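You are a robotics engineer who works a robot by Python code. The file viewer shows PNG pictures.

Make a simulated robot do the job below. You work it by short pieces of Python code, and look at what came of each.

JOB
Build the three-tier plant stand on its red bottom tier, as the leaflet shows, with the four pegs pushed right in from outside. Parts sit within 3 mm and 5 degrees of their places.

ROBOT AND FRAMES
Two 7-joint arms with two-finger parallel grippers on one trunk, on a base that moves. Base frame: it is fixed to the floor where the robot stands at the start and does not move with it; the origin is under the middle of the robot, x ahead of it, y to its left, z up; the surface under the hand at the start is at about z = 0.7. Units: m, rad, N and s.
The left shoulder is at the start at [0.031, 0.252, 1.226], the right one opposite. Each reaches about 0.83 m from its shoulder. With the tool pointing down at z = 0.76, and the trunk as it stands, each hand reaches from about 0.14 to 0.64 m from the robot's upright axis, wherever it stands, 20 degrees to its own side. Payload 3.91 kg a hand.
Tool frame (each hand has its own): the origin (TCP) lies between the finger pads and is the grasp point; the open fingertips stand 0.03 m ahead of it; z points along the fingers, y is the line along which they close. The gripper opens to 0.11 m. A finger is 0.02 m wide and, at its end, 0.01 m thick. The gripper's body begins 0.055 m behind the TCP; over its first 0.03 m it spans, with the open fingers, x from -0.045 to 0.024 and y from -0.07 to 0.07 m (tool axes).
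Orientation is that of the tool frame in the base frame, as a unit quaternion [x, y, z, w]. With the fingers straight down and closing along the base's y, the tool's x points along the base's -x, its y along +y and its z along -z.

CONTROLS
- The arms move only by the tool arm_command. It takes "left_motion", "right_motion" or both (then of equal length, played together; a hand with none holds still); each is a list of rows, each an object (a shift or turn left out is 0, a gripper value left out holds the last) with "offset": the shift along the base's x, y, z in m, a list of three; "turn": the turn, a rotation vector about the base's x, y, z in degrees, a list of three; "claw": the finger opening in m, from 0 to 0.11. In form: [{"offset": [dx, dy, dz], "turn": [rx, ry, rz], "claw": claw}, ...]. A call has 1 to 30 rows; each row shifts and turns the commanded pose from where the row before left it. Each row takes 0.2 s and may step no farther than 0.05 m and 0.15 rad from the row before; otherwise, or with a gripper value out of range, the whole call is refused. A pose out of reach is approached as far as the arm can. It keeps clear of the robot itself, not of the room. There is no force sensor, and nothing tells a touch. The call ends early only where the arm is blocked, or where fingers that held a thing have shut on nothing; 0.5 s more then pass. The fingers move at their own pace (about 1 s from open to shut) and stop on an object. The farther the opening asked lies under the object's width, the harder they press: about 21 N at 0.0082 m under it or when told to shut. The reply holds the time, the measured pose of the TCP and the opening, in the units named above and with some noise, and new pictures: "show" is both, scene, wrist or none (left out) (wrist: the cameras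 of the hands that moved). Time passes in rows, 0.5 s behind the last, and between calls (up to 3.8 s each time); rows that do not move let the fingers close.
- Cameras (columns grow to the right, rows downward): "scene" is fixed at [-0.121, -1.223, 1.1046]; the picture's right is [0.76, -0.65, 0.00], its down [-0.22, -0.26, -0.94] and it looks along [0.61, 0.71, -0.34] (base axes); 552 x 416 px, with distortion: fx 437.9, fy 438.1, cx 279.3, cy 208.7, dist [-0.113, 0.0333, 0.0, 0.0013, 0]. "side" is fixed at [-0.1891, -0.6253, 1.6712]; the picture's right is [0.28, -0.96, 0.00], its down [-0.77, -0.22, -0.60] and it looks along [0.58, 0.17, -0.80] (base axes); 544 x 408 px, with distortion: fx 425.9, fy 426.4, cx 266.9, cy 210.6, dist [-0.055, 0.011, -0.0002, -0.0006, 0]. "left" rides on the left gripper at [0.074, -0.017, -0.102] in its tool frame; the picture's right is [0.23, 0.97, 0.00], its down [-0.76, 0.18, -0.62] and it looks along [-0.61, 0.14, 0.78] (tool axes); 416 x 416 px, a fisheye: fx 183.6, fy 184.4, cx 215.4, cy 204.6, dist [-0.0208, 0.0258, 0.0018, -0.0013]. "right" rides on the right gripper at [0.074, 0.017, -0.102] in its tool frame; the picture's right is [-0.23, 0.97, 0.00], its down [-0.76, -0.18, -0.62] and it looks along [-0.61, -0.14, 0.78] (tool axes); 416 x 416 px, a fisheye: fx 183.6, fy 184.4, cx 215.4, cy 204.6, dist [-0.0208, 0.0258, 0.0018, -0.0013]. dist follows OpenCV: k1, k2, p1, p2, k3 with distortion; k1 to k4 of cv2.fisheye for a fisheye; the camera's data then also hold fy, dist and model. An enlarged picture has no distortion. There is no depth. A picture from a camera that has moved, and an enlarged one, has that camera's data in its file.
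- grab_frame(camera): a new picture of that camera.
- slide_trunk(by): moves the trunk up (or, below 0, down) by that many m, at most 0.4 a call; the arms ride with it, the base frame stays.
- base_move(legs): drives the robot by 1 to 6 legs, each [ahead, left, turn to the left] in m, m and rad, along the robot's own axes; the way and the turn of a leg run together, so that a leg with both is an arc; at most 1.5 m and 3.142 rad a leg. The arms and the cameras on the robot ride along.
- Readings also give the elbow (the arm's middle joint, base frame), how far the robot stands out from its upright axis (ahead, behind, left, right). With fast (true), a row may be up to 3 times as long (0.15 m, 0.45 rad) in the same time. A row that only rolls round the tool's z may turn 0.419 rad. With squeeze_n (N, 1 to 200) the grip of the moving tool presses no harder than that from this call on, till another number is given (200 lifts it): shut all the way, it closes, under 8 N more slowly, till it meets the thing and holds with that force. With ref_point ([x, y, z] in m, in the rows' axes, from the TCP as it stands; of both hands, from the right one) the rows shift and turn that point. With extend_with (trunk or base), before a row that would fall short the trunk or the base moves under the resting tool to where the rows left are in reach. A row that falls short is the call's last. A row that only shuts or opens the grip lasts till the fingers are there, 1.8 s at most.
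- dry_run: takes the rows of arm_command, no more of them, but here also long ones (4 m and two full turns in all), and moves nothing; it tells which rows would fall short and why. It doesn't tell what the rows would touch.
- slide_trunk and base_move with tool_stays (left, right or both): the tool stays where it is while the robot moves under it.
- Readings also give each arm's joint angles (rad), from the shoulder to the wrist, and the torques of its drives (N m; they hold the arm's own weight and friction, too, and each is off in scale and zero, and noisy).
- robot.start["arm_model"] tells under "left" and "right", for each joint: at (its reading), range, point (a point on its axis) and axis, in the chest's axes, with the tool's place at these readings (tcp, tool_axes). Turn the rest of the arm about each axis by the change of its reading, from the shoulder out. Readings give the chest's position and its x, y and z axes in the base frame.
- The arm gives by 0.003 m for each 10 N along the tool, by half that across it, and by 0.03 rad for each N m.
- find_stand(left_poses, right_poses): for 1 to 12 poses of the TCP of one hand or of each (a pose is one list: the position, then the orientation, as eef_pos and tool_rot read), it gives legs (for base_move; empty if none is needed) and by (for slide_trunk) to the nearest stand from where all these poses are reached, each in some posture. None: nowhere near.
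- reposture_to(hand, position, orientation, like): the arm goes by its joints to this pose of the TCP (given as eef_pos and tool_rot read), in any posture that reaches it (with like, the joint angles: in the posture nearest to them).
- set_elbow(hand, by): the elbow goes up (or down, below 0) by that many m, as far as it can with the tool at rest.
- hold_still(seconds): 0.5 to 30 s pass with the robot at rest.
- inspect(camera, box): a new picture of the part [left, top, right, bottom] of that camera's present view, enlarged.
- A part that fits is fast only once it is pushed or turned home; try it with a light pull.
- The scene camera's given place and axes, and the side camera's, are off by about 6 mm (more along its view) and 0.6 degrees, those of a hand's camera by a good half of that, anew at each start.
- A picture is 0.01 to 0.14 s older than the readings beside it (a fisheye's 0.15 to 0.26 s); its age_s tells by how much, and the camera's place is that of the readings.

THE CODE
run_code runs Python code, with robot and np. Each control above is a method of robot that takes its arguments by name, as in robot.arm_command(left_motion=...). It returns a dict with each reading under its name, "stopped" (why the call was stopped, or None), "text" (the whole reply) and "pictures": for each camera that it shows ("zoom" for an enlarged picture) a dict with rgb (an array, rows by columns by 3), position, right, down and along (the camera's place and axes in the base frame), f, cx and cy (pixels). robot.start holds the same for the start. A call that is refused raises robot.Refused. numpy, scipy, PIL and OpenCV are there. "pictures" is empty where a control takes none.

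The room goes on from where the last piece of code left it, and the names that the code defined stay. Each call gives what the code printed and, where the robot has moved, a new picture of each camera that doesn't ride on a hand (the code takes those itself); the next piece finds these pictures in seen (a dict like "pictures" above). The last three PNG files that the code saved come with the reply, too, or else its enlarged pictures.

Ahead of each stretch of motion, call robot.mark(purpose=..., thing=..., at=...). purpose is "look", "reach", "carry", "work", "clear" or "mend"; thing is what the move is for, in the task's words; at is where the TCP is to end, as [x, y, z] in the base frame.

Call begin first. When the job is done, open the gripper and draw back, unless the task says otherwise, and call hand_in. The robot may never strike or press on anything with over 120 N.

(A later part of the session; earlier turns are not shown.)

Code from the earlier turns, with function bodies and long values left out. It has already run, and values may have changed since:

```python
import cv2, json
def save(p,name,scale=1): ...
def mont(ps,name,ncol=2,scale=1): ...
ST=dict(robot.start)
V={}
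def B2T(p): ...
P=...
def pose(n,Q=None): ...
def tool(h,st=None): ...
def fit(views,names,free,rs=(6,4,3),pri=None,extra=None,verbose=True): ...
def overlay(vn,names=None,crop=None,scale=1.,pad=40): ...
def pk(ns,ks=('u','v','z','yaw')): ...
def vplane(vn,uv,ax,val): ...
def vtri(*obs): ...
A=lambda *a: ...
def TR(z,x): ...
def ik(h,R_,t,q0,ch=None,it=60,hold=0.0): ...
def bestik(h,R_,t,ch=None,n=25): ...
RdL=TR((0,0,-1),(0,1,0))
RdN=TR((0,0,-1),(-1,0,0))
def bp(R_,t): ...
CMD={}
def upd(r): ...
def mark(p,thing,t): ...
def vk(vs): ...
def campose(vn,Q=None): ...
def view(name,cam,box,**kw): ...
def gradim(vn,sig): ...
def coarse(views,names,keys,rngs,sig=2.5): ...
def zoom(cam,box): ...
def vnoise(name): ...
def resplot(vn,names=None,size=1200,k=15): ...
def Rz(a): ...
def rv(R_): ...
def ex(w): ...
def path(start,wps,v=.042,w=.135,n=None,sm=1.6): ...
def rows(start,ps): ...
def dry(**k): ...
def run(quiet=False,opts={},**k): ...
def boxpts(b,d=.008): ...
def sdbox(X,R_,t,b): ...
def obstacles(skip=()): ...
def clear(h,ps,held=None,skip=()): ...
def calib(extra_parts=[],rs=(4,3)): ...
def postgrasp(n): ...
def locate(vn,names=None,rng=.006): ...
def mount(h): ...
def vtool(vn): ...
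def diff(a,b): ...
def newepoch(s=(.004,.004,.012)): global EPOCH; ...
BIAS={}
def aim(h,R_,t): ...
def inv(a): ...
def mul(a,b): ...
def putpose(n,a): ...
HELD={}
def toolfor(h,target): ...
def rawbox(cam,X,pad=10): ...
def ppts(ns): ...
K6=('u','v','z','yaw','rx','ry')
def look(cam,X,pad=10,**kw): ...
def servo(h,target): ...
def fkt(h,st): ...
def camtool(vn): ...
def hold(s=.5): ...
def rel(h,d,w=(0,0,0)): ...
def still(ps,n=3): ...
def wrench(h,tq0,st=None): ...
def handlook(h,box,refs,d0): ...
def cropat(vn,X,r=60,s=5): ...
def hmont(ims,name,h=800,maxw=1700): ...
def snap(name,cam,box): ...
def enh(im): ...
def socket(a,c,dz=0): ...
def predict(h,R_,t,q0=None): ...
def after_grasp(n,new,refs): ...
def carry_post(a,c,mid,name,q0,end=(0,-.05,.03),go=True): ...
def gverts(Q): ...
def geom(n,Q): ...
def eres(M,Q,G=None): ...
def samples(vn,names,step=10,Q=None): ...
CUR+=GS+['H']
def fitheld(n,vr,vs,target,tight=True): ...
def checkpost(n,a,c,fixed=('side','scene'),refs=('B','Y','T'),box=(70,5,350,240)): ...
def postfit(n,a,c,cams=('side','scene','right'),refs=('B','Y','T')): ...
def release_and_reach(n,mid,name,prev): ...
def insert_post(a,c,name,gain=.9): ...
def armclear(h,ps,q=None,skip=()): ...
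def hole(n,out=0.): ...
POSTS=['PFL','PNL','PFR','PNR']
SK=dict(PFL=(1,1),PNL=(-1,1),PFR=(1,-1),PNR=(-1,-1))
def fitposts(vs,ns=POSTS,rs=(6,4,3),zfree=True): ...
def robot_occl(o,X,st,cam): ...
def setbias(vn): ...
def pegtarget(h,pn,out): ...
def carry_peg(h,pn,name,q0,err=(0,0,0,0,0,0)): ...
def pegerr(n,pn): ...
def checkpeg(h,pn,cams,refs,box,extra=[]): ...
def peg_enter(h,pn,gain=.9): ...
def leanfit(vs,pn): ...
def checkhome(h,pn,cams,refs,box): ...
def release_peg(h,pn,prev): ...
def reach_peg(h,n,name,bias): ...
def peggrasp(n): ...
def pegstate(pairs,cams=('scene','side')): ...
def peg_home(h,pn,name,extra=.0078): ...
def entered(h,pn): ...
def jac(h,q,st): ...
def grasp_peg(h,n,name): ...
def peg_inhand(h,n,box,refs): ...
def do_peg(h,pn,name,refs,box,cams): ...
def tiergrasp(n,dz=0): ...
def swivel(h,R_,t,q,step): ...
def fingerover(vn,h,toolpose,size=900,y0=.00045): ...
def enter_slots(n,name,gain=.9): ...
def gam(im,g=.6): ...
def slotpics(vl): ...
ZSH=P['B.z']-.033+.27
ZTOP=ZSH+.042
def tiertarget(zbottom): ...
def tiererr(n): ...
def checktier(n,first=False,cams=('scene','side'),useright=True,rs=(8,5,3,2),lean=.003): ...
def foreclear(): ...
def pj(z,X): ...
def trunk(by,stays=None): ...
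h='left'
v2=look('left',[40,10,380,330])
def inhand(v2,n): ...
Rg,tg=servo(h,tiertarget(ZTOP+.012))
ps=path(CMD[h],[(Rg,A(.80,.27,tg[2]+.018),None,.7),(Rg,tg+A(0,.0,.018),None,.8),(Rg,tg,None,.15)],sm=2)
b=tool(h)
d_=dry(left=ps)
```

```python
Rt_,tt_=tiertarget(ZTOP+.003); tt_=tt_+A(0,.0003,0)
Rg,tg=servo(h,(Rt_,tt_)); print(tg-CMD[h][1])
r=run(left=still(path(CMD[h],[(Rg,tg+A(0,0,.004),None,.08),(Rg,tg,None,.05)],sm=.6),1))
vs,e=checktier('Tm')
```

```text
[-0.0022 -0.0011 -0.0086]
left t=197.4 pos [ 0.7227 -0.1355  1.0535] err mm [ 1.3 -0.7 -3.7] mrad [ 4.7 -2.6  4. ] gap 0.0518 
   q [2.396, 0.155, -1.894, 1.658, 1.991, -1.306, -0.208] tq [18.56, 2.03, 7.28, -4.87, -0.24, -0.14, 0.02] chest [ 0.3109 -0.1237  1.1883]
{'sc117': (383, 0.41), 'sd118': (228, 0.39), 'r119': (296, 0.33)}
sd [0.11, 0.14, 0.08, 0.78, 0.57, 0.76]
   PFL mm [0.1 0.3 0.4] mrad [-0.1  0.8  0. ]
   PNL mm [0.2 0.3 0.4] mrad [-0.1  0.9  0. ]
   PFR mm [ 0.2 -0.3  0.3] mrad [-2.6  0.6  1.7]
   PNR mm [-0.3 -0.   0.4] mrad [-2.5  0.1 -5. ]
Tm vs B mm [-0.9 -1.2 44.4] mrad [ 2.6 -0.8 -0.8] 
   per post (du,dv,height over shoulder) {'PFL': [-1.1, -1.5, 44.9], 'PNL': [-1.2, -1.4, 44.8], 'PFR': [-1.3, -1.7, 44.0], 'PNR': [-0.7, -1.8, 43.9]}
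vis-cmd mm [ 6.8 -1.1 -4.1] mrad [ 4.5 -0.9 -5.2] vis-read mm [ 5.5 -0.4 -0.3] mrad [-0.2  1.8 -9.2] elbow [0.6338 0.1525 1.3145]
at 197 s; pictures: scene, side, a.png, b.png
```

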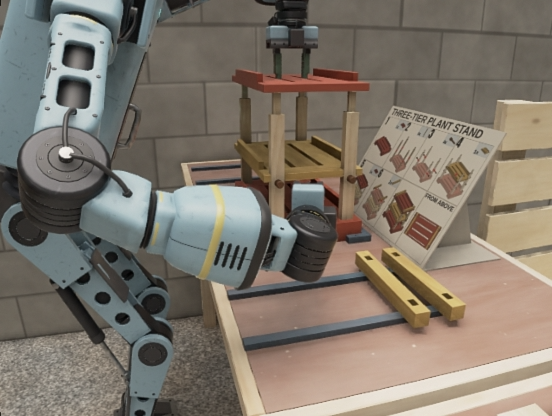

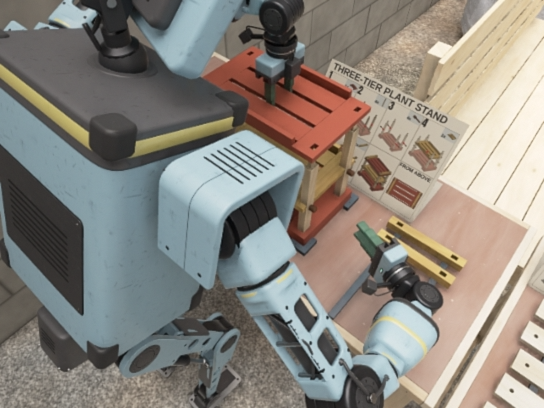

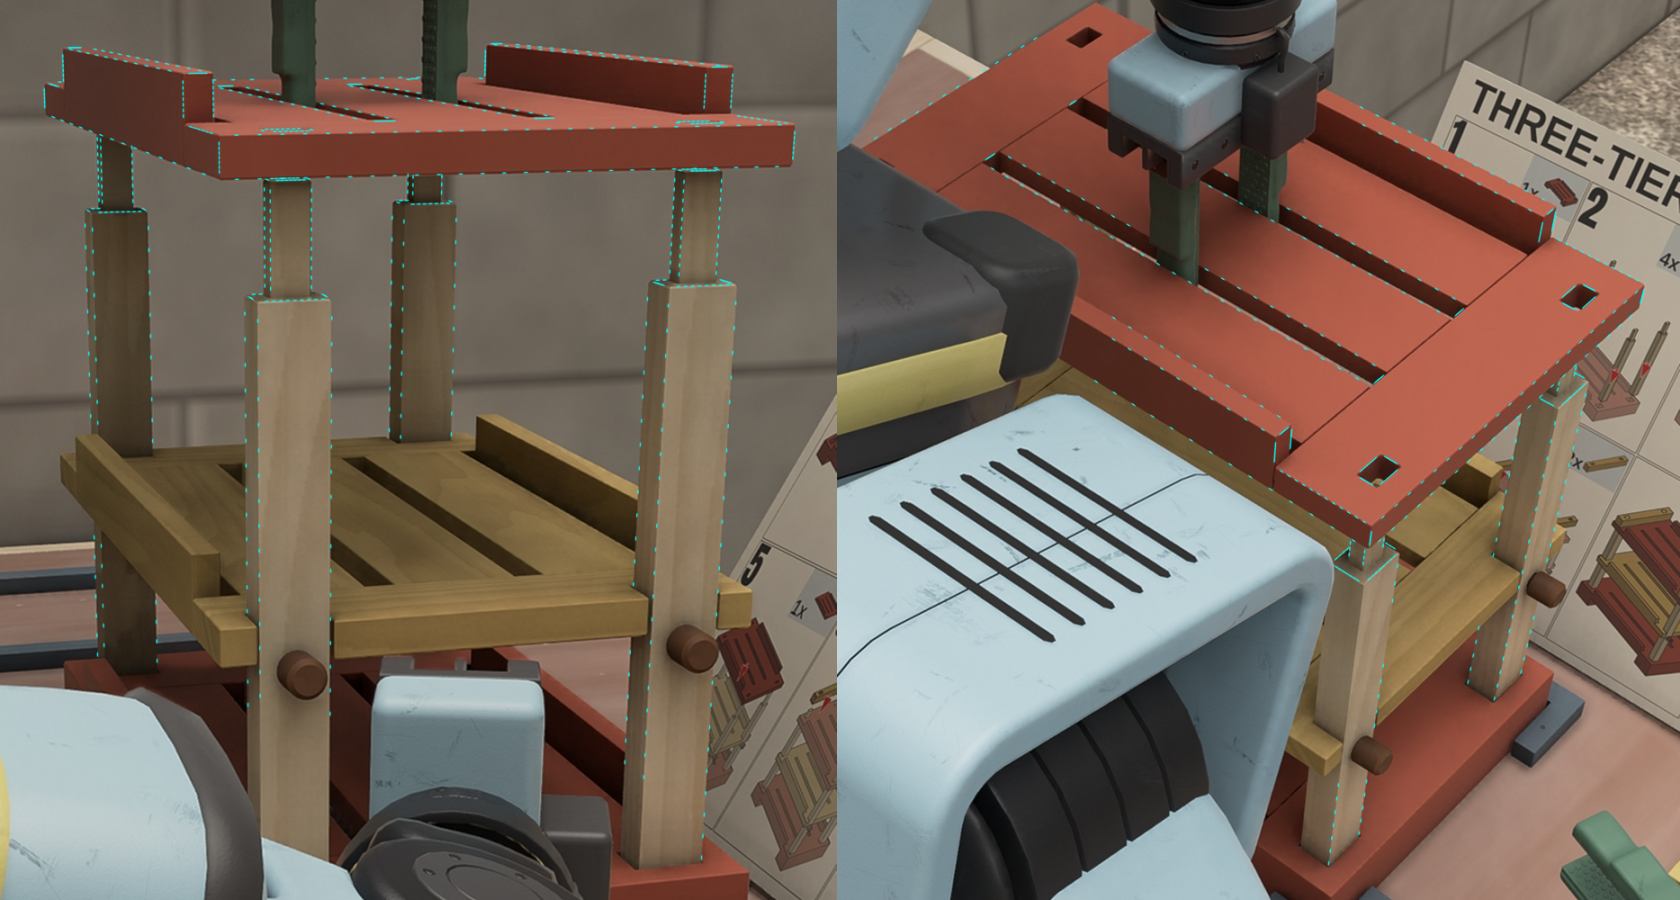

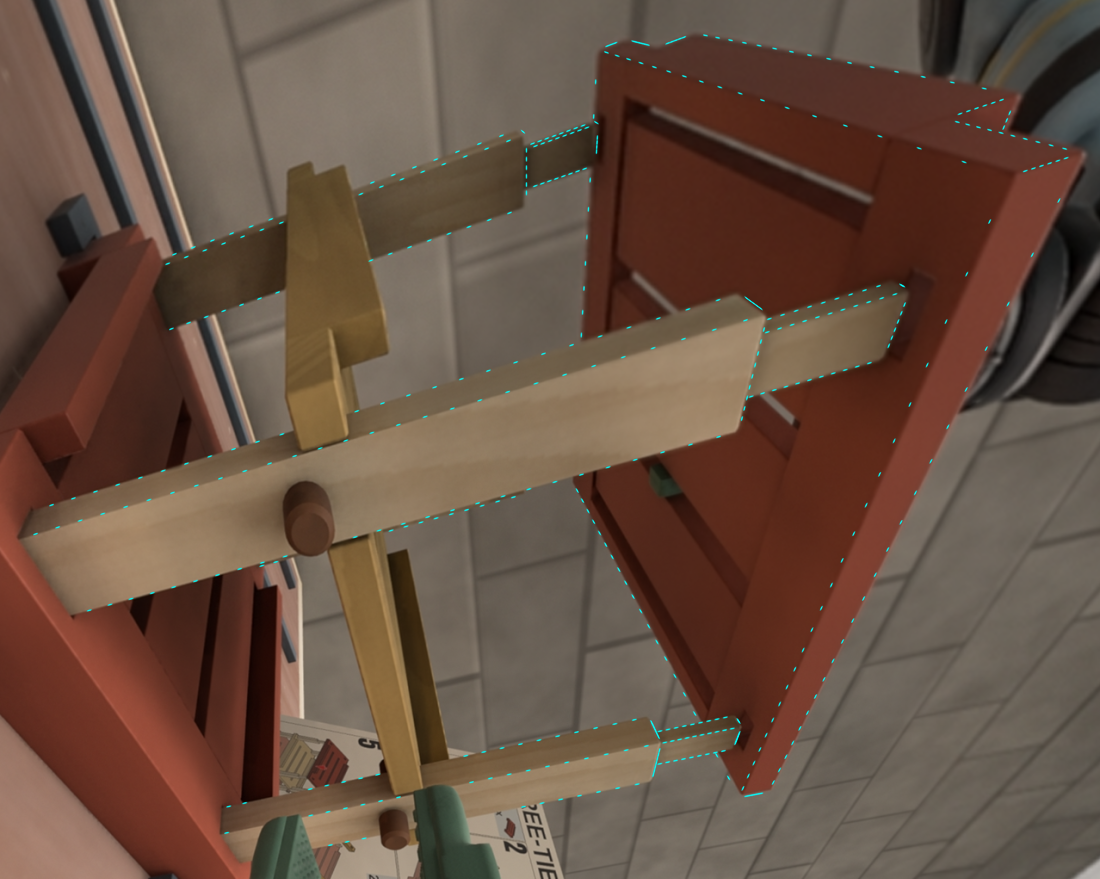

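```python
Rg,tg=rel(h,(.0005,.0007,-.0008),(-.001,0,0))
r=run(left=[(Rg,tg,0.)]*3)
vs,e=checktier('Tm')
def tenonpics(name='b.png',half=14):
    ims=[]
    for pn in('PNR','PFR','PNL'):
        X=socket(*SK[pn])[1].copy(); X[2]=ZTOP-.003
        ims.append(np.rot90(gam(zoom('right',rawbox('right',X-ST['off_right'],half*(1.3 if pn=='PNR' else 1)))['rgb'])).copy())
    mont(ims,name,scale=1.3)
tenonpics()
```

```text
left t=198.1 pos [ 0.7214 -0.1335  1.0531] err mm [-0.5  0.7 -3.3] mrad [-3.2 -1.7  2.3] gap 0.0518 
   q [2.395, 0.164, -1.89, 1.663, 1.991, -1.302, -0.208] tq [18.37, 1.99, 7.39, -5.05, -0.21, -0.24, -0.02] chest [ 0.3108 -0.1238  1.1883]
{'sc120': (379, 0.34), 'sd121': (229, 0.28), 'r122': (317, 0.33)}
sd [0.1, 0.12, 0.09, 0.65, 0.57, 0.71]
   PFL mm [0.1 0.3 0.4] mrad [-0.1  0.7  0. ]
   PNL mm [0.2 0.3 0.4] mrad [-0.   0.1  0. ]
   PFR mm [ 0.1 -0.3  0.3] mrad [-1.8  0.2  1.7]
   PNR mm [-0.3 -0.   0.4] mrad [-1.7 -0.8 -5. ]
Tm vs B mm [-1.   0.2 44.4] mrad [-7.3  2.7 -1.7] 
   per post (du,dv,height over shoulder) {'PFL': [-1.0, -0.4, 43.0], 'PNL': [-1.0, -0.0, 43.4], 'PFR': [-1.5, -0.3, 45.4], 'PNR': [-0.8, -0.2, 45.8]}
vis-cmd mm [ 6.3 -0.2 -3.2] mrad [-4.4  2.6 -6.1] vis-read mm [ 6.8 -0.9  0.1] mrad [-1.2  4.3 -8.4] elbow [0.6338 0.1568 1.3127]
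at 198 s; pictures: scene, side, a.png, b.png
```

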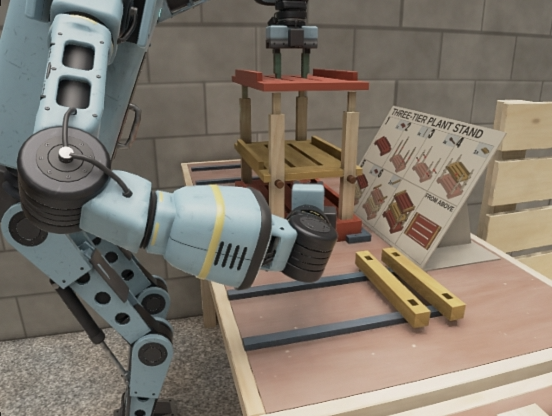

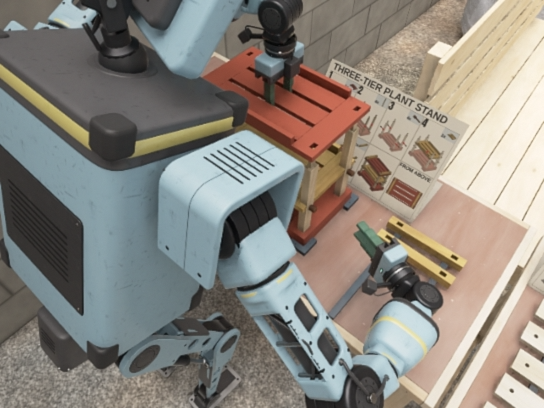

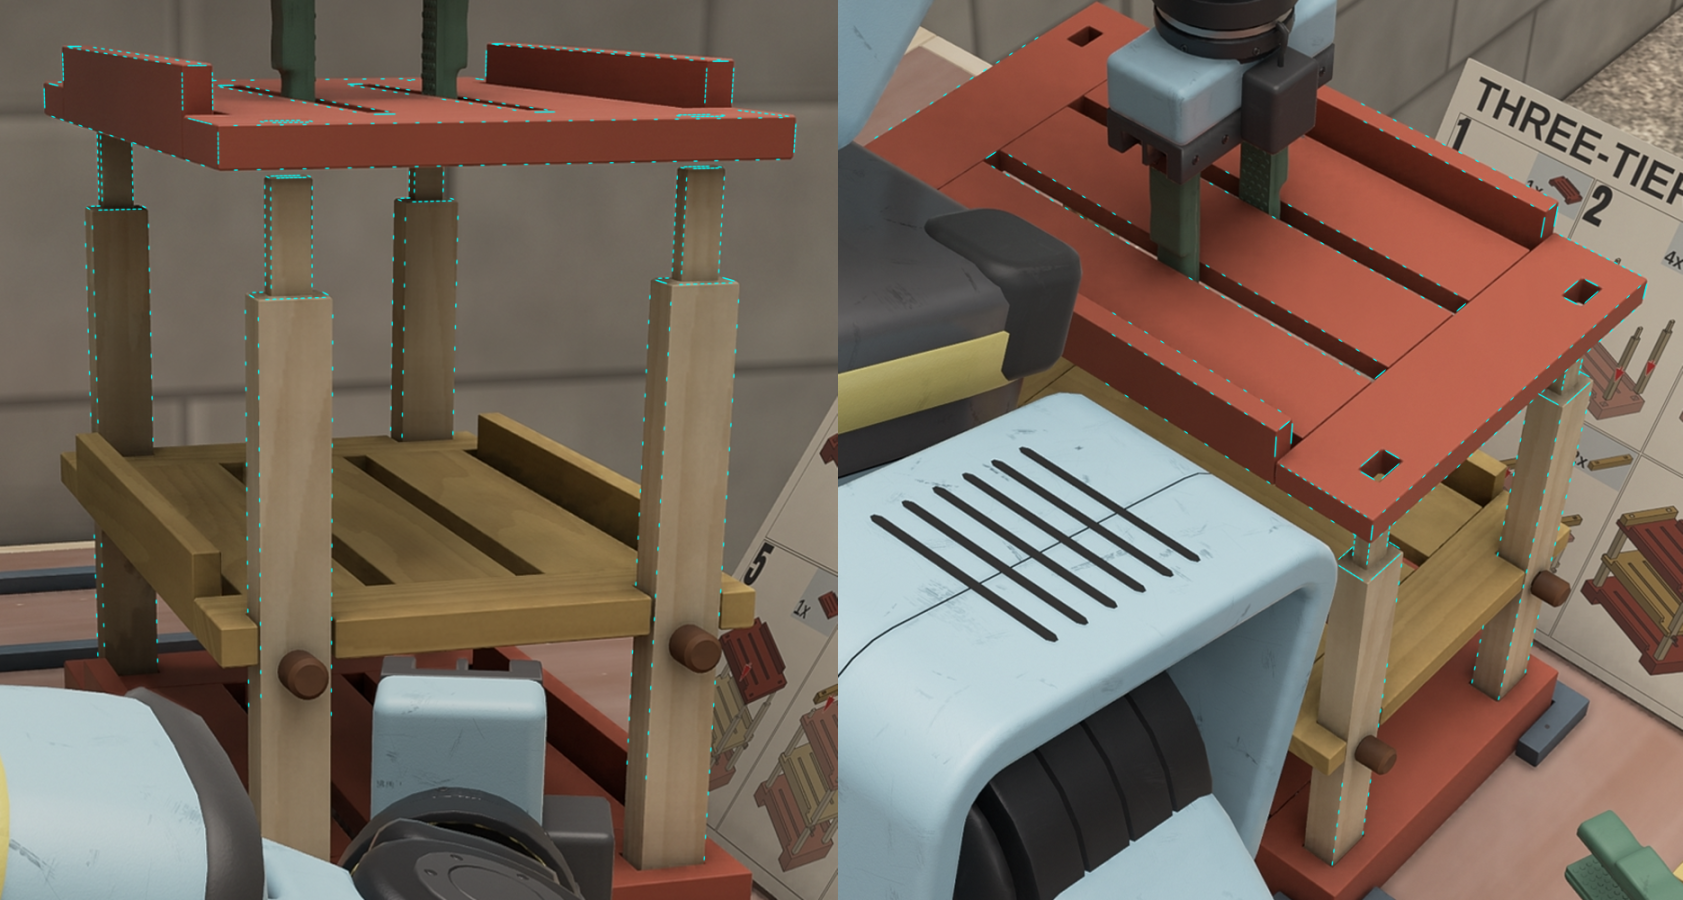

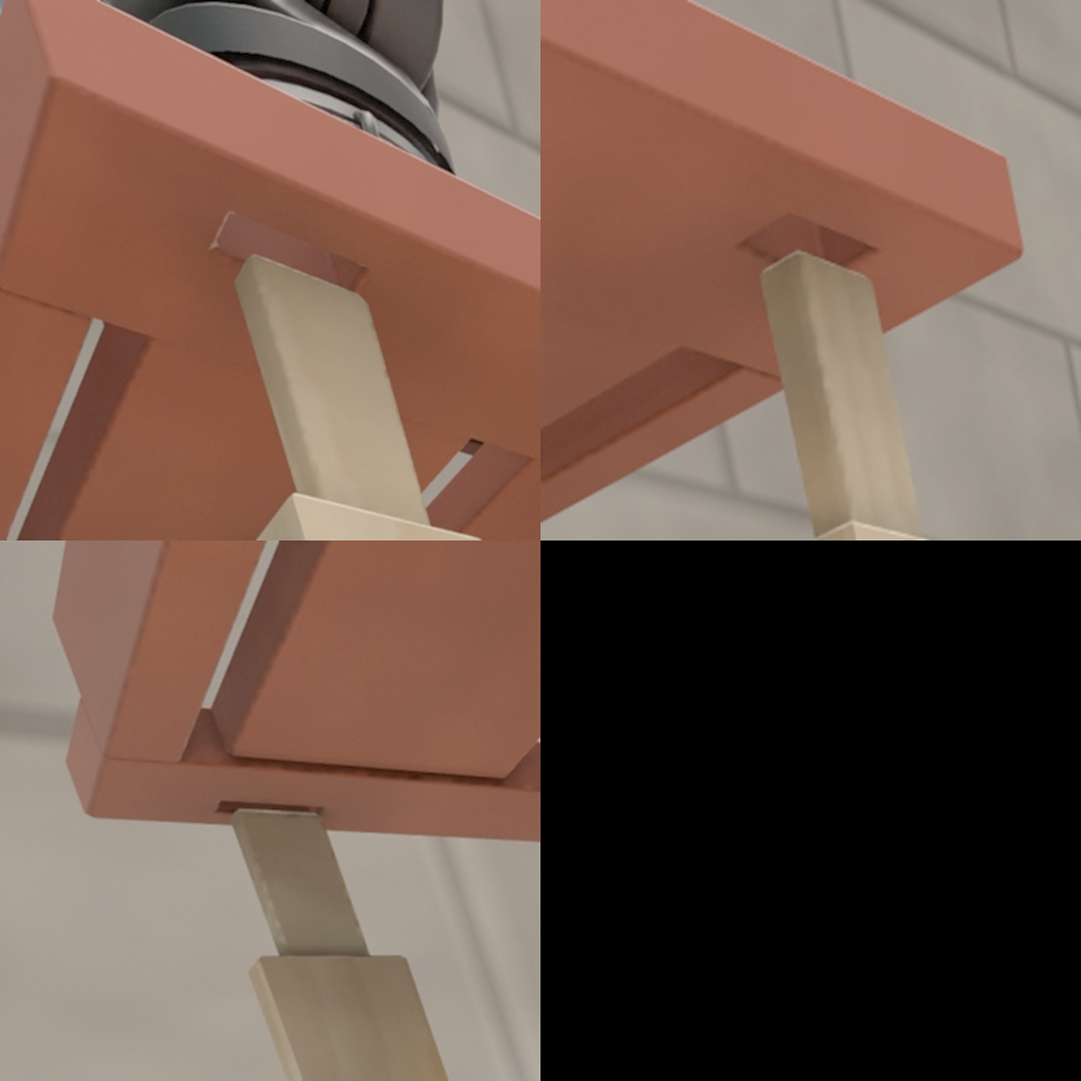

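```python
e0=tool(h)[1]-CMD[h][1]; tq=list(ST[h+'_joint torques'])
Rg,tg=rel(h,(.0007,0,0),(.002,0,.0005))
r=run(left=[(Rg,tg+A(0,0,-z),0.) for z in(.0003,.001,.0025,.004,.006,.008,.010,.010)]); print('lag',(tool(h)[1]-CMD[h][1]-e0)*1000,wrench(h,tq))
vs,e=checktier('Tm',lean=.006); tenonpics()
```

```text
left t=199.8 pos [ 0.7227 -0.1325  1.0438] err mm [ 0.1  1.6 -2.6] mrad [-3.   1.7  1.8] gap 0.0518 
   q [2.377, 0.161, -1.899, 1.665, 1.974, -1.288, -0.202] tq [18.36, 1.72, 7.49, -5.09, -0.33, -0.13, 0.12] chest [ 0.3109 -0.1237  1.1883]
lag [0.62   0.9527 0.7   ] (array([-0.3, -0.9, -0.3]), array([ 0.1 , -0.23,  0.14]))
{'sc123': (351, 0.34), 'sd124': (221, 0.29), 'r125': (295, 0.28)}
sd [0.11, 0.13, 0.08, 0.72, 0.56, 0.72]
   PFL mm [0.1 0.3 0.4] mrad [-1.  2.  0.]
   PNL mm [0.2 0.3 0.4] mrad [ 0.2  0.8 -0. ]
   PFR mm [ 0.1 -0.5  0.3] mrad [-2.7  1.   1.7]
   PNR mm [-0.3 -0.1  0.4] mrad [-2.4 -0.1 -5. ]
Tm vs B mm [-0.2 -0.1 34.4] mrad [-5.7  2.4 -2.1] 
   per post (du,dv,height over shoulder) {'PFL': [-0.5, -0.9, 33.3], 'PNL': [-0.3, -0.2, 33.6], 'PFR': [-1.0, -0.7, 35.2], 'PNR': [-0.3, -0.6, 35.5]}
vis-cmd mm [ 6.4 -0.6 -3.2] mrad [-4.7  2.3 -7. ] vis-read mm [ 6.2 -2.2 -0.6] mrad [-1.7  0.6 -8.8] elbow [0.6365 0.1553 1.305 ]
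at 200 s; pictures: scene, side, a.png, b.png
```

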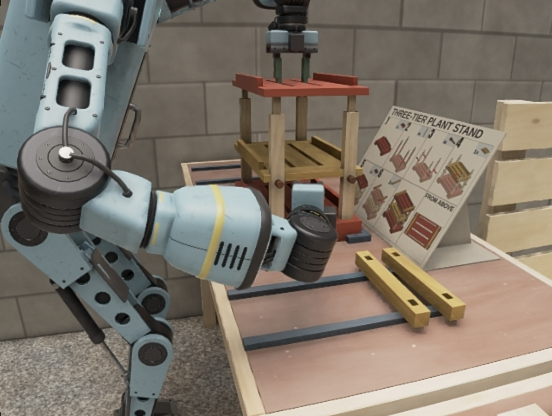

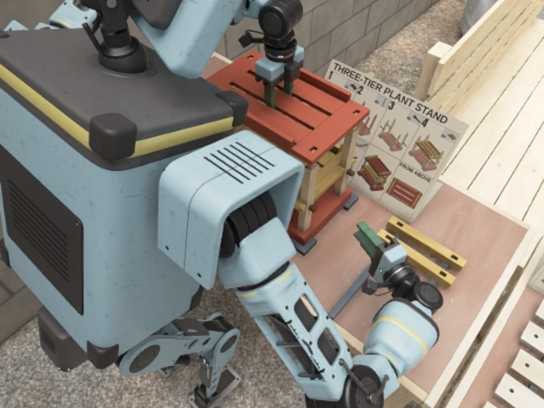

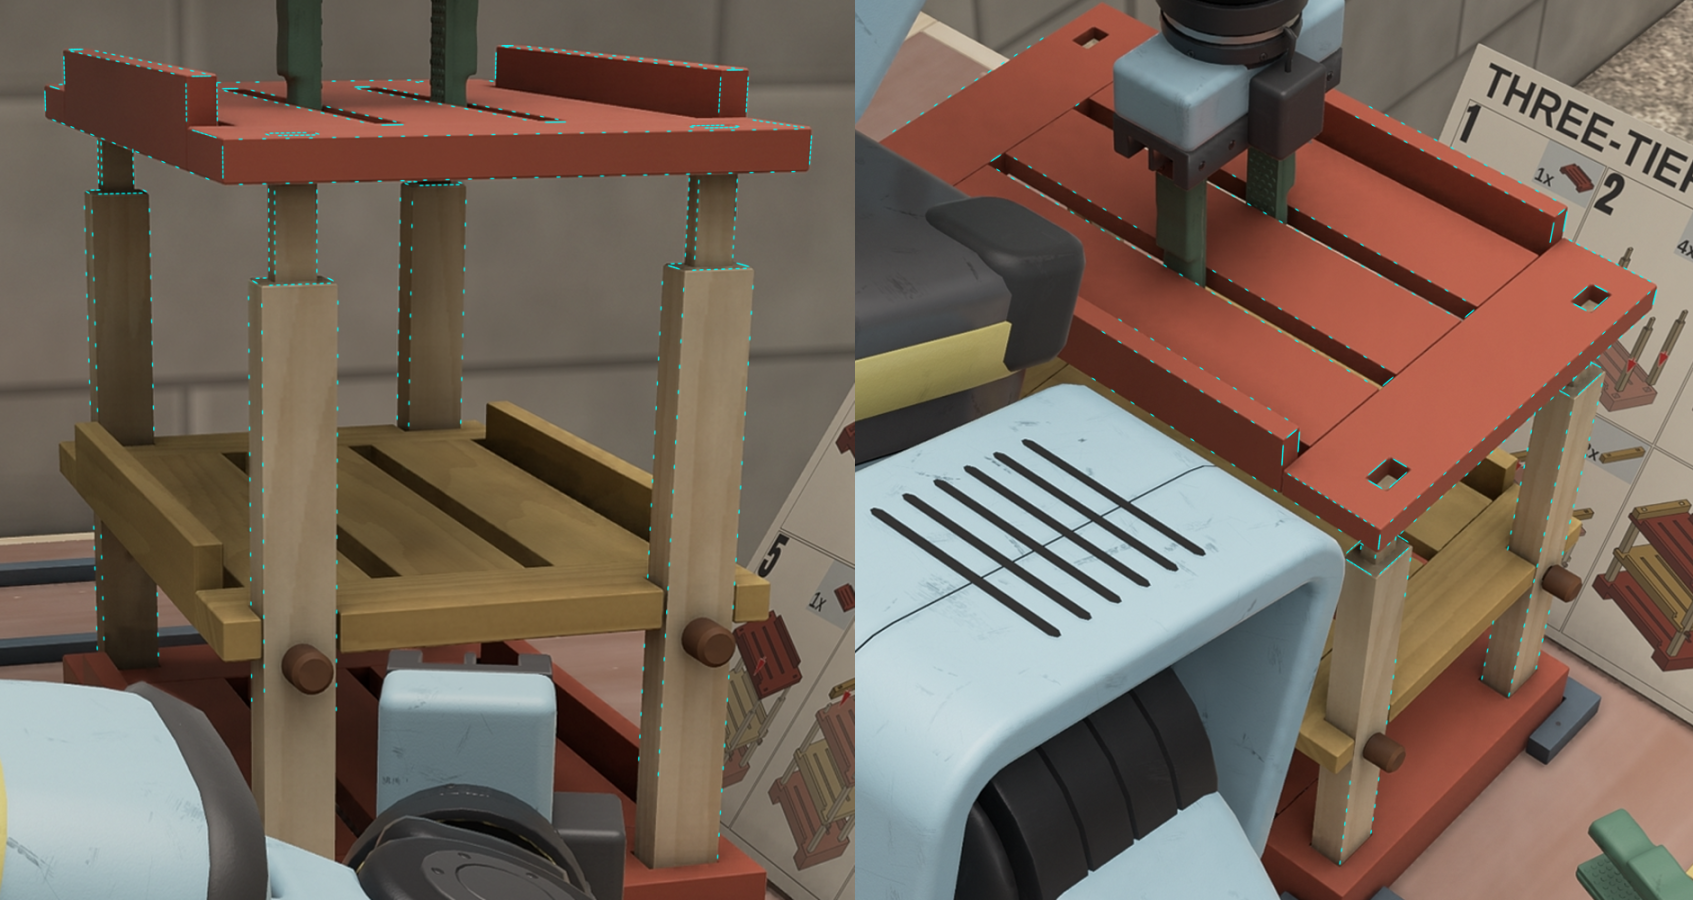

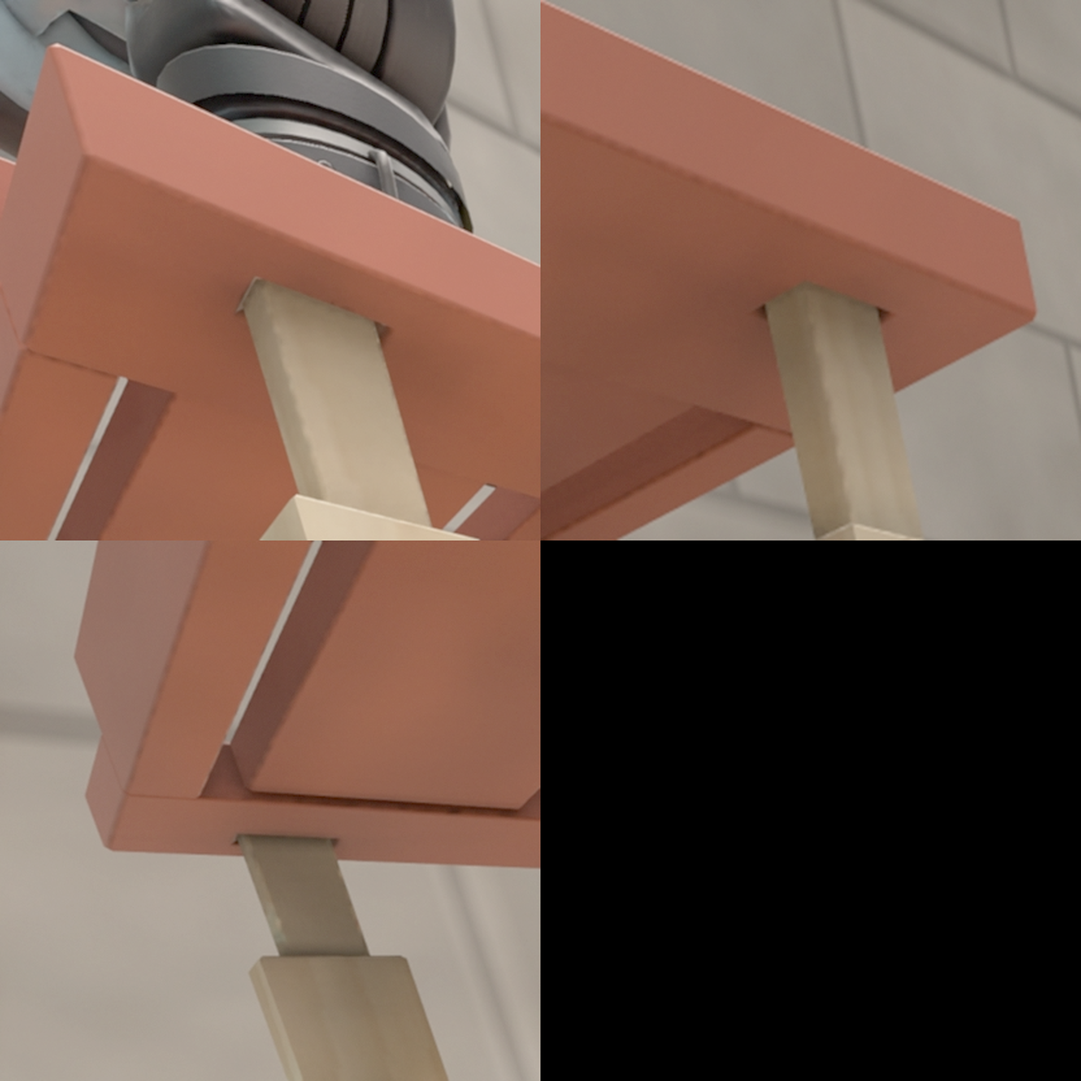

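```python
Rg,tg=rel(h,(.0002,0,-.0344),(.003,-.001,.001))
r=run(left=still(path(CMD[h],[(Rg,tg+A(0,0,.003),None,.13),(Rg,tg+A(0,0,-.007),None,.07)],sm=1),1)); print('lag',(tool(h)[1]-CMD[h][1]-e0)*1000,wrench(h,tq))
vs,e=checktier('Tm',lean=.006)
ims=[]
for pn in('PNR','PFR','PNL'):
    X=socket(*SK[pn])[1].copy(); X[2]=ZSH
    ims.append(np.rot90(gam(zoom('right',rawbox('right',X-ST['off_right'],18))['rgb'])).copy())
mont(ims,'b.png',scale=1.3)
```

```text
left t=202.3 pos [ 0.7217 -0.133   1.0102] err mm [-1.1  1.2  5.2] mrad [-1.  -0.6  2.5] gap 0.0518 
   q [2.325, 0.143, -1.946, 1.67, 1.92, -1.236, -0.185] tq [11.96, 0.86, 2.27, -2.79, -0.49, 0.01, 0.09] chest [ 0.3104 -0.1232  1.1873]
lag [-0.5753  0.4843  8.5   ] (array([ -2.7,   2.7, -17.4]), array([-0.7 , -0.89,  0.11]))
{'sc126': (319, 0.32), 'sd127': (195, 0.23), 'r128': (281, 0.37)}
sd [0.12, 0.14, 0.09, 0.78, 0.58, 0.77]
   PFL mm [0.1 0.3 0.4] mrad [ 0.5  1.5 -0. ]
   PNL mm [0.2 0.3 0.4] mrad [-0.3  1.4  0. ]
   PFR mm [ 0.1 -0.4  0.3] mrad [-0.8  0.7  1.7]
   PNR mm [-0.3 -0.1  0.4] mrad [-2.  -0.2 -5. ]
Tm vs B mm [-0.2 -0.   0.5] mrad [ 0.8  0.3 -0.9] 
   per post (du,dv,height over shoulder) {'PFL': [-0.5, -0.2, 0.6], 'PNL': [-0.6, -0.3, 0.6], 'PFR': [-0.6, 0.1, 0.3], 'PNR': [0.0, -0.3, 0.4]}
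vis-cmd mm [ 6.2 -0.6  4.2] mrad [-1.2  1.3 -6.7] vis-read mm [ 7.2 -1.8 -0.9] mrad [-0.3  1.8 -9.2] elbow [0.6419 0.1512 1.291 ]
at 202 s; pictures: scene, side, a.png, b.png
```

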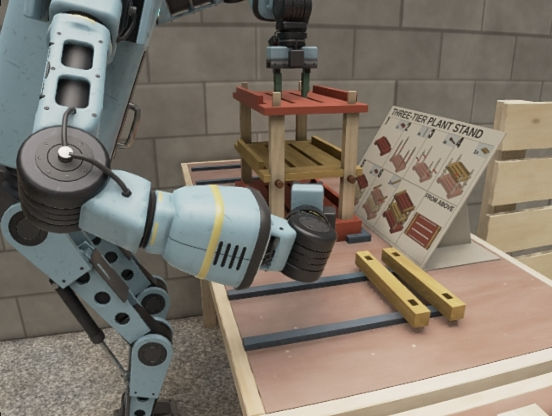

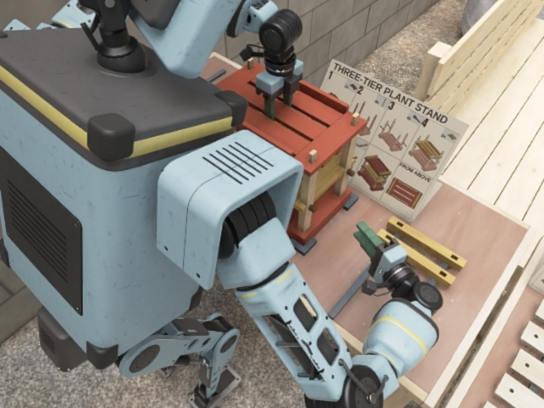

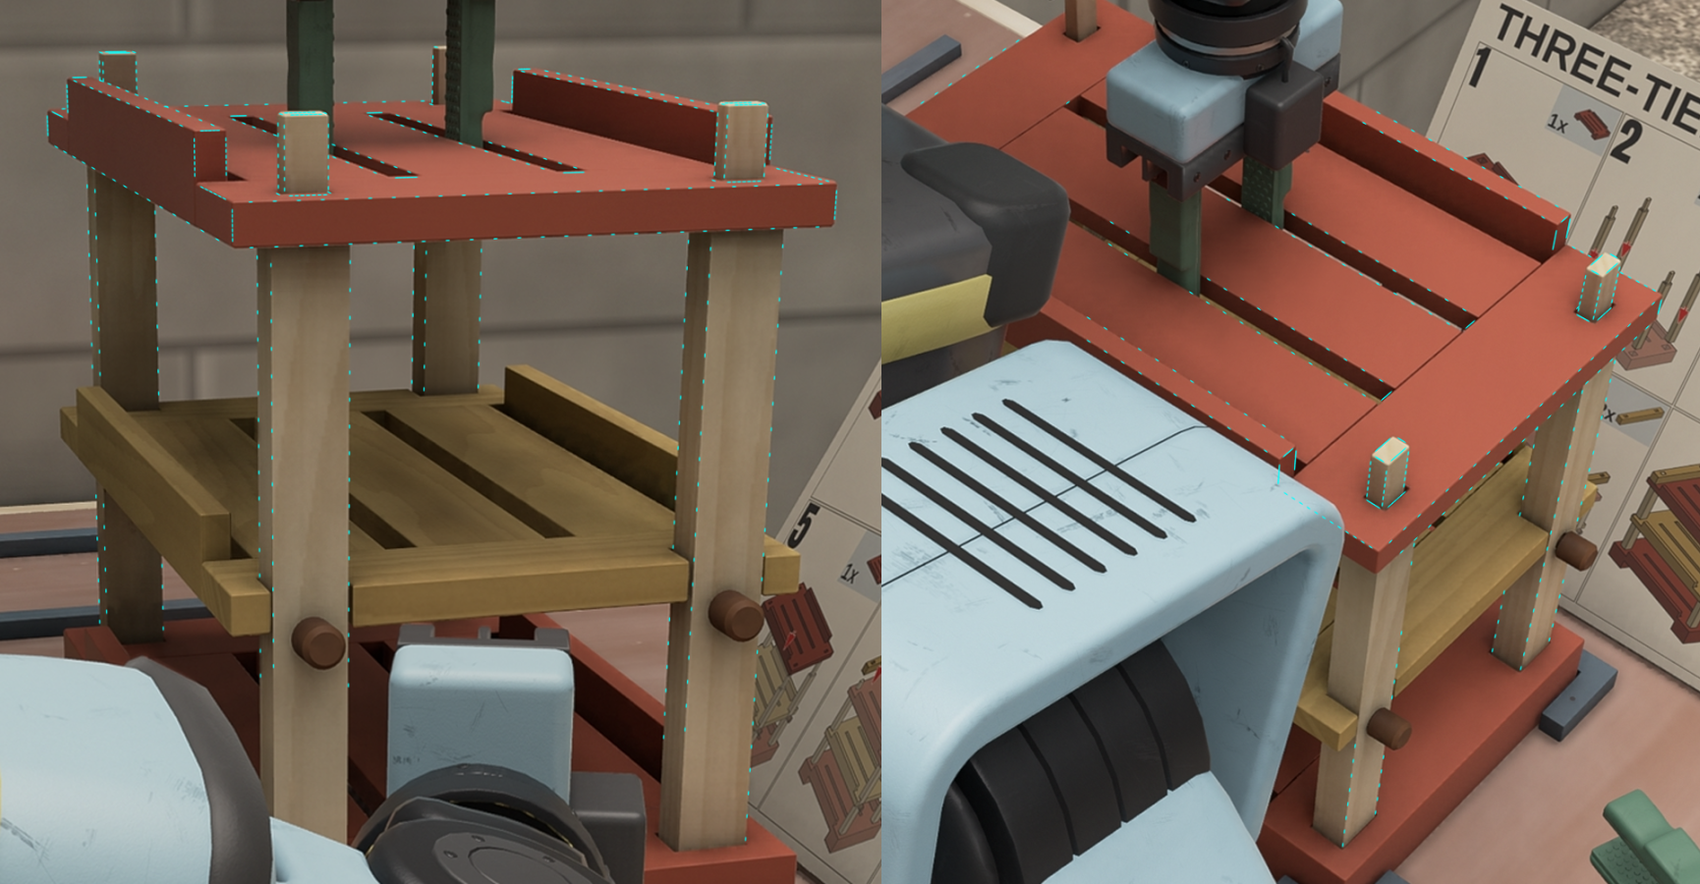

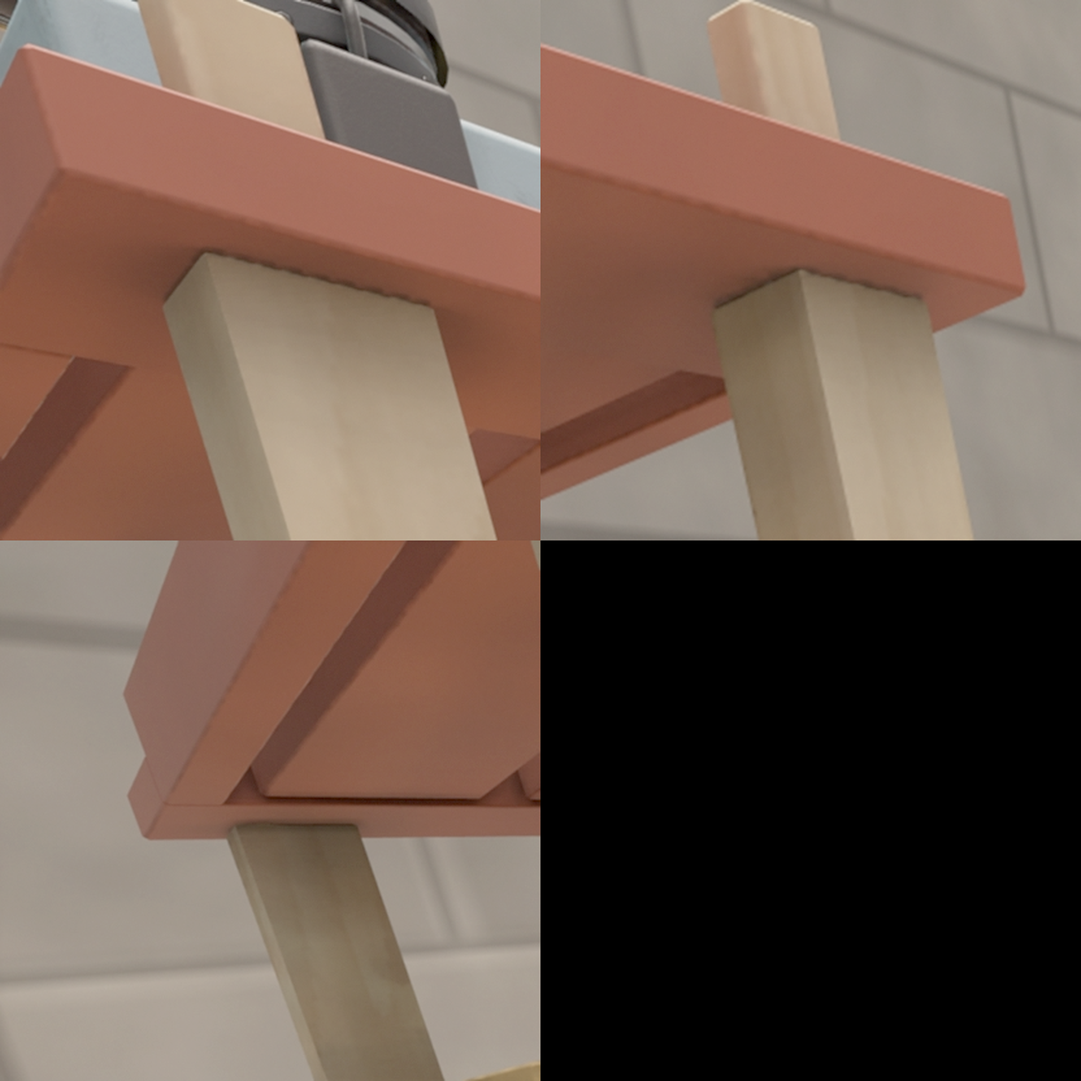

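```python
mark('clear','red top tier',A(.72,.27,1.08))
R0,t0,_=CMD[h]; t1=t0+A(0,0,.0055); HELD.pop('left')
ps=[(R0,t1,0.),(R0,t1,.053)]
r=run(left=ps)
assert .0522<ST['left_finger_gap']<.054
r=run(left=path(CMD[h],[(None,t1+A(0,.0005,.012),None,.12),(None,t1+A(0,.0005,.032),None,.2)],sm=.8))
vs=[look(c,ppts(['Tm']+POSTS),10) for c in('scene','side')]
old=pose('Tm'); fit(vs,['Tm'],pk(['Tm'],K6),rs=(8,5,3,2)); print(diff(pose('Tm'),old)); tiererr('Tm')
z=zoom('side',rawbox('side',A(.93,-.33,.79),42)); save(cv2.resize(z['rgb'],None,fx=2,fy=2,interpolation=cv2.INTER_CUBIC),'a.png')
z=zoom('scene',rawbox('scene',A(.97,-.42,.85),48)); save(cv2.resize(z['rgb'],None,fx=2,fy=2,interpolation=cv2.INTER_CUBIC),'b.png')
```

```text
left t=203.3 pos [ 0.7232 -0.1343  1.0074] err mm [ 0.4 -0.1 -3.1] mrad [-1.  -0.6  2.5] gap 0.0528 
   q [2.325, 0.145, -1.946, 1.674, 1.918, -1.234, -0.182] tq [15.89, 1.76, 5.87, -3.52, -0.37, -0.06, 0.05] chest [ 0.3099 -0.1232  1.1888]
left t=204.8 pos [ 0.7212 -0.1332  1.0409] err mm [-1.6  0.4 -1.6] mrad [-1.  -0.6  2.5] gap 0.0528 
   q [2.377, 0.157, -1.913, 1.67, 1.97, -1.279, -0.199] tq [16.1, 1.84, 5.92, -3.98, -0.24, -0.22, 0.04] chest [ 0.3101 -0.1232  1.1888]
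{'sc129': (141, 0.31), 'sd130': (113, 0.16)}
mm [0.  0.4 0. ] mrad [ 0.1 -0.3 -0. ]
Tm vs B mm [-0.2  0.3  0.5] mrad [ 1.   0.1 -0.9] 
   per post (du,dv,height over shoulder) {'PFL': [-0.5, 0.1, 0.7], 'PNL': [-0.5, 0.1, 0.7], 'PFR': [-0.6, 0.5, 0.3], 'PNR': [0.0, 0.0, 0.4]}
at 205 s; pictures: scene, side, a.png, b.png
```

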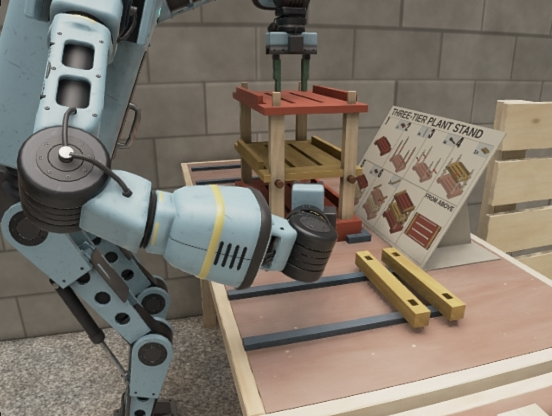

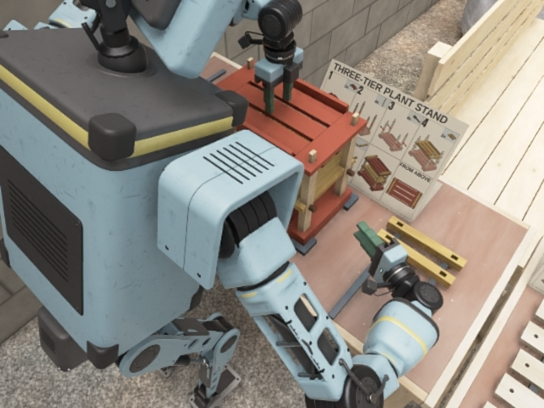

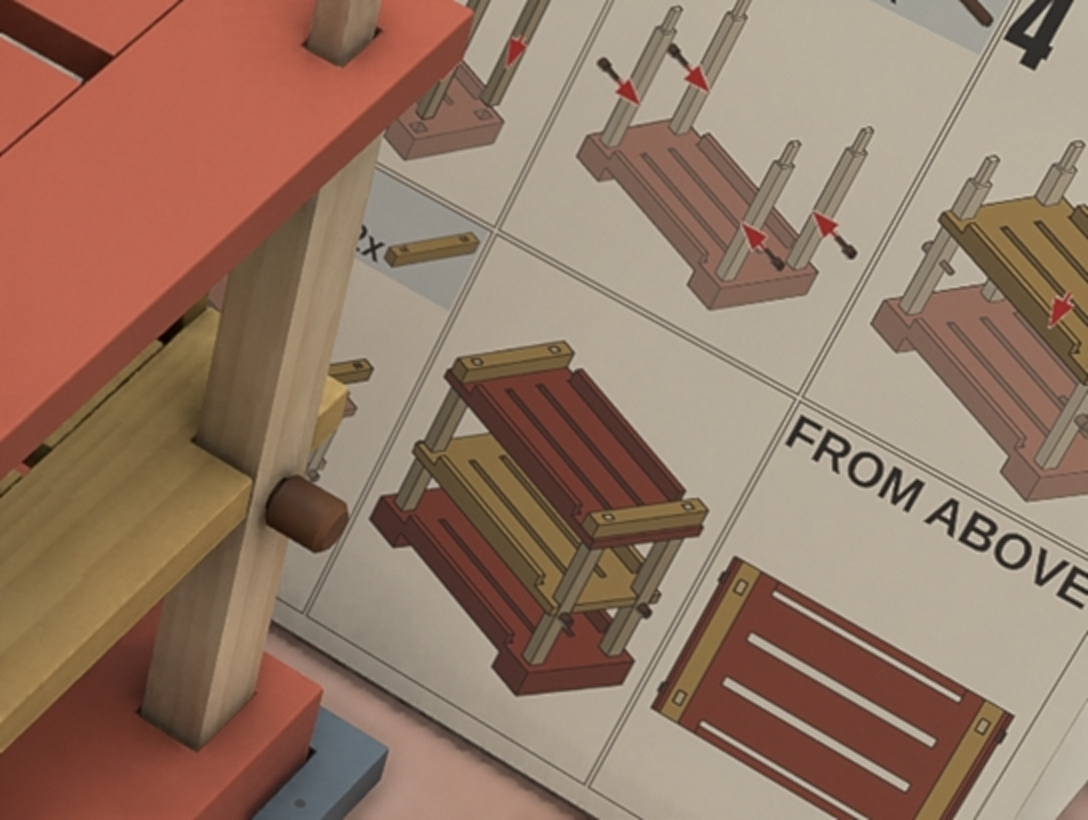

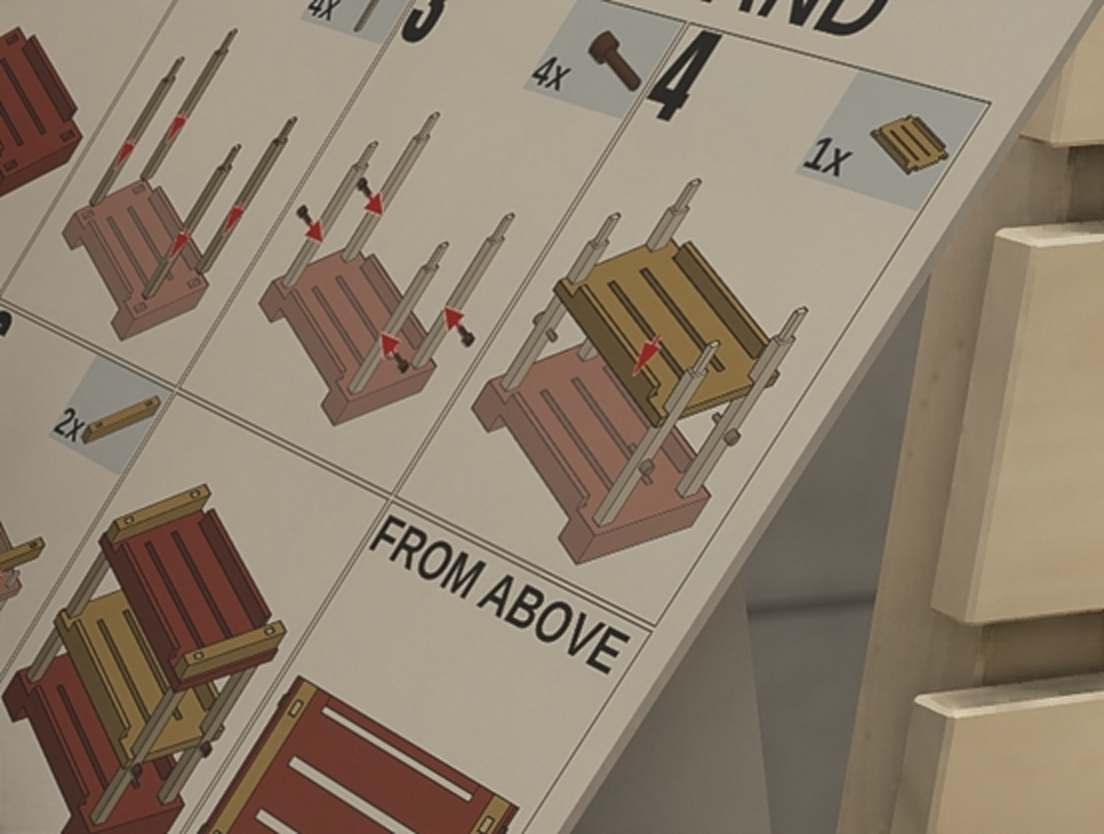

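```python
vs=[look(c,ppts(['R1','R2']),10) for c in('scene','side')]
old={n:pose(n) for n in('R1','R2')}; fit(vs,['R1','R2'],pk(['R1','R2'],('u','v','yaw')),rs=(6,4,3,2)); print([diff(pose(n),old[n]) for n in old]); print(geom('R1',P)[1])
hmont([overlay(v,['R1','R2'],crop=True,scale=900) for v in vs],'a.png',700)
def railgrasp(n,dz=0): return Rz(P[n+'.yaw']-np.pi/2)@RdL,pose(n)[1]+A(0,0,.010+dz)
RH=-geom('R1',P)[1][0][4]
def railtarget(side,dz=0):
    R_,t=pose('B'); return R_,A(*(t+R_@A(0,side*P['sv'],0))[:2],P['Tm.z']+RH+dz)
Rp,tp=railgrasp('R1',.045); pr=predict('right',Rp,tp,[1.1,.85,-1.2,1.1,1.25,-1.15,1.8])
Rp,tp=ex(-pr[3:])@Rp,tp-pr[:3]
psR=path(CMD['right'],[(Rp,tp+A(0,0,.03),.046),(Rp,tp,.046,.6)],sm=2)
psL=path(CMD['left'],[(None,A(.72,-.11,1.095),None),(None,A(.68,.13,1.095),None),(None,A(.66,.29,1.06),None)],n=len(psR))
print(clear('right',psR),clear('left',psL)); q=armclear('right',psR); armclear('left',psL); print(dry(left=psL,right=psR))
tl=railtarget(1)[1]+A(-.008,.002,.01)
print(dry(right=[(Rp,tp,.046),(Rp,tp-A(0,0,.045),.046),(Rp,tp+A(0,0,.05),.046),(RdN,A(.73,-.42,1.10),0),(RdN,tl+A(0,0,.06),0),(RdN,tl,0)]))
```

```text
{'sc131': (163, 0.22), 'sd132': (81, 0.11)}
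['mm [-0. -0.  0.] mrad [0. 0. 0.]', 'mm [-0. -0.  0.] mrad [ 0.   0.  -0.2]']
[[-0.1098  0.1098 -0.0127  0.0127 -0.025   0.    ]]
predicted vis-read [ 2.3 -1.7 -0.9  0.4  0.3 -7.2] q [ 1.24  1.04 -1.14  1.45  1.25 -1.33  1.98] rms 0.77
 /18 rows fing-Tm 21@0 /18 rows
  q end [ 1.06  0.99 -0.85  1.47  1.13 -1.44  1.93] min [ 0.03  0.88 -0.85  1.47  1.13 -1.48 -0.29] max [ 1.07  1.39 -0.05  1.85  2.53 -0.47  1.95] elbow [ 0.47 -0.64  1.03] 
  q end [ 2.63  1.4  -2.08  2.08  1.74 -1.65 -0.92] min [ 2.39  0.16 -2.08  1.66  1.74 -1.65 -0.92] max [ 2.63  1.4  -1.87  2.14  2.03 -1.29 -0.21] elbow [0.4  0.45 1.22] upper-wall 22@17, fore-wall 22@17
every row is in reach
right hand would fall short: row 5, 6 (row 5: the arm would meet the other arm; short by 0.261 m and 0.0 rad; no clear posture reaches the last pose from here; it does with the base 0.071 m ahead and 0.071 to the left and the trunk moved by -0.15; with extend_with the robot looks for a place from which the rows are in reach)
at 205 s; pictures: scene, side, a.png
```

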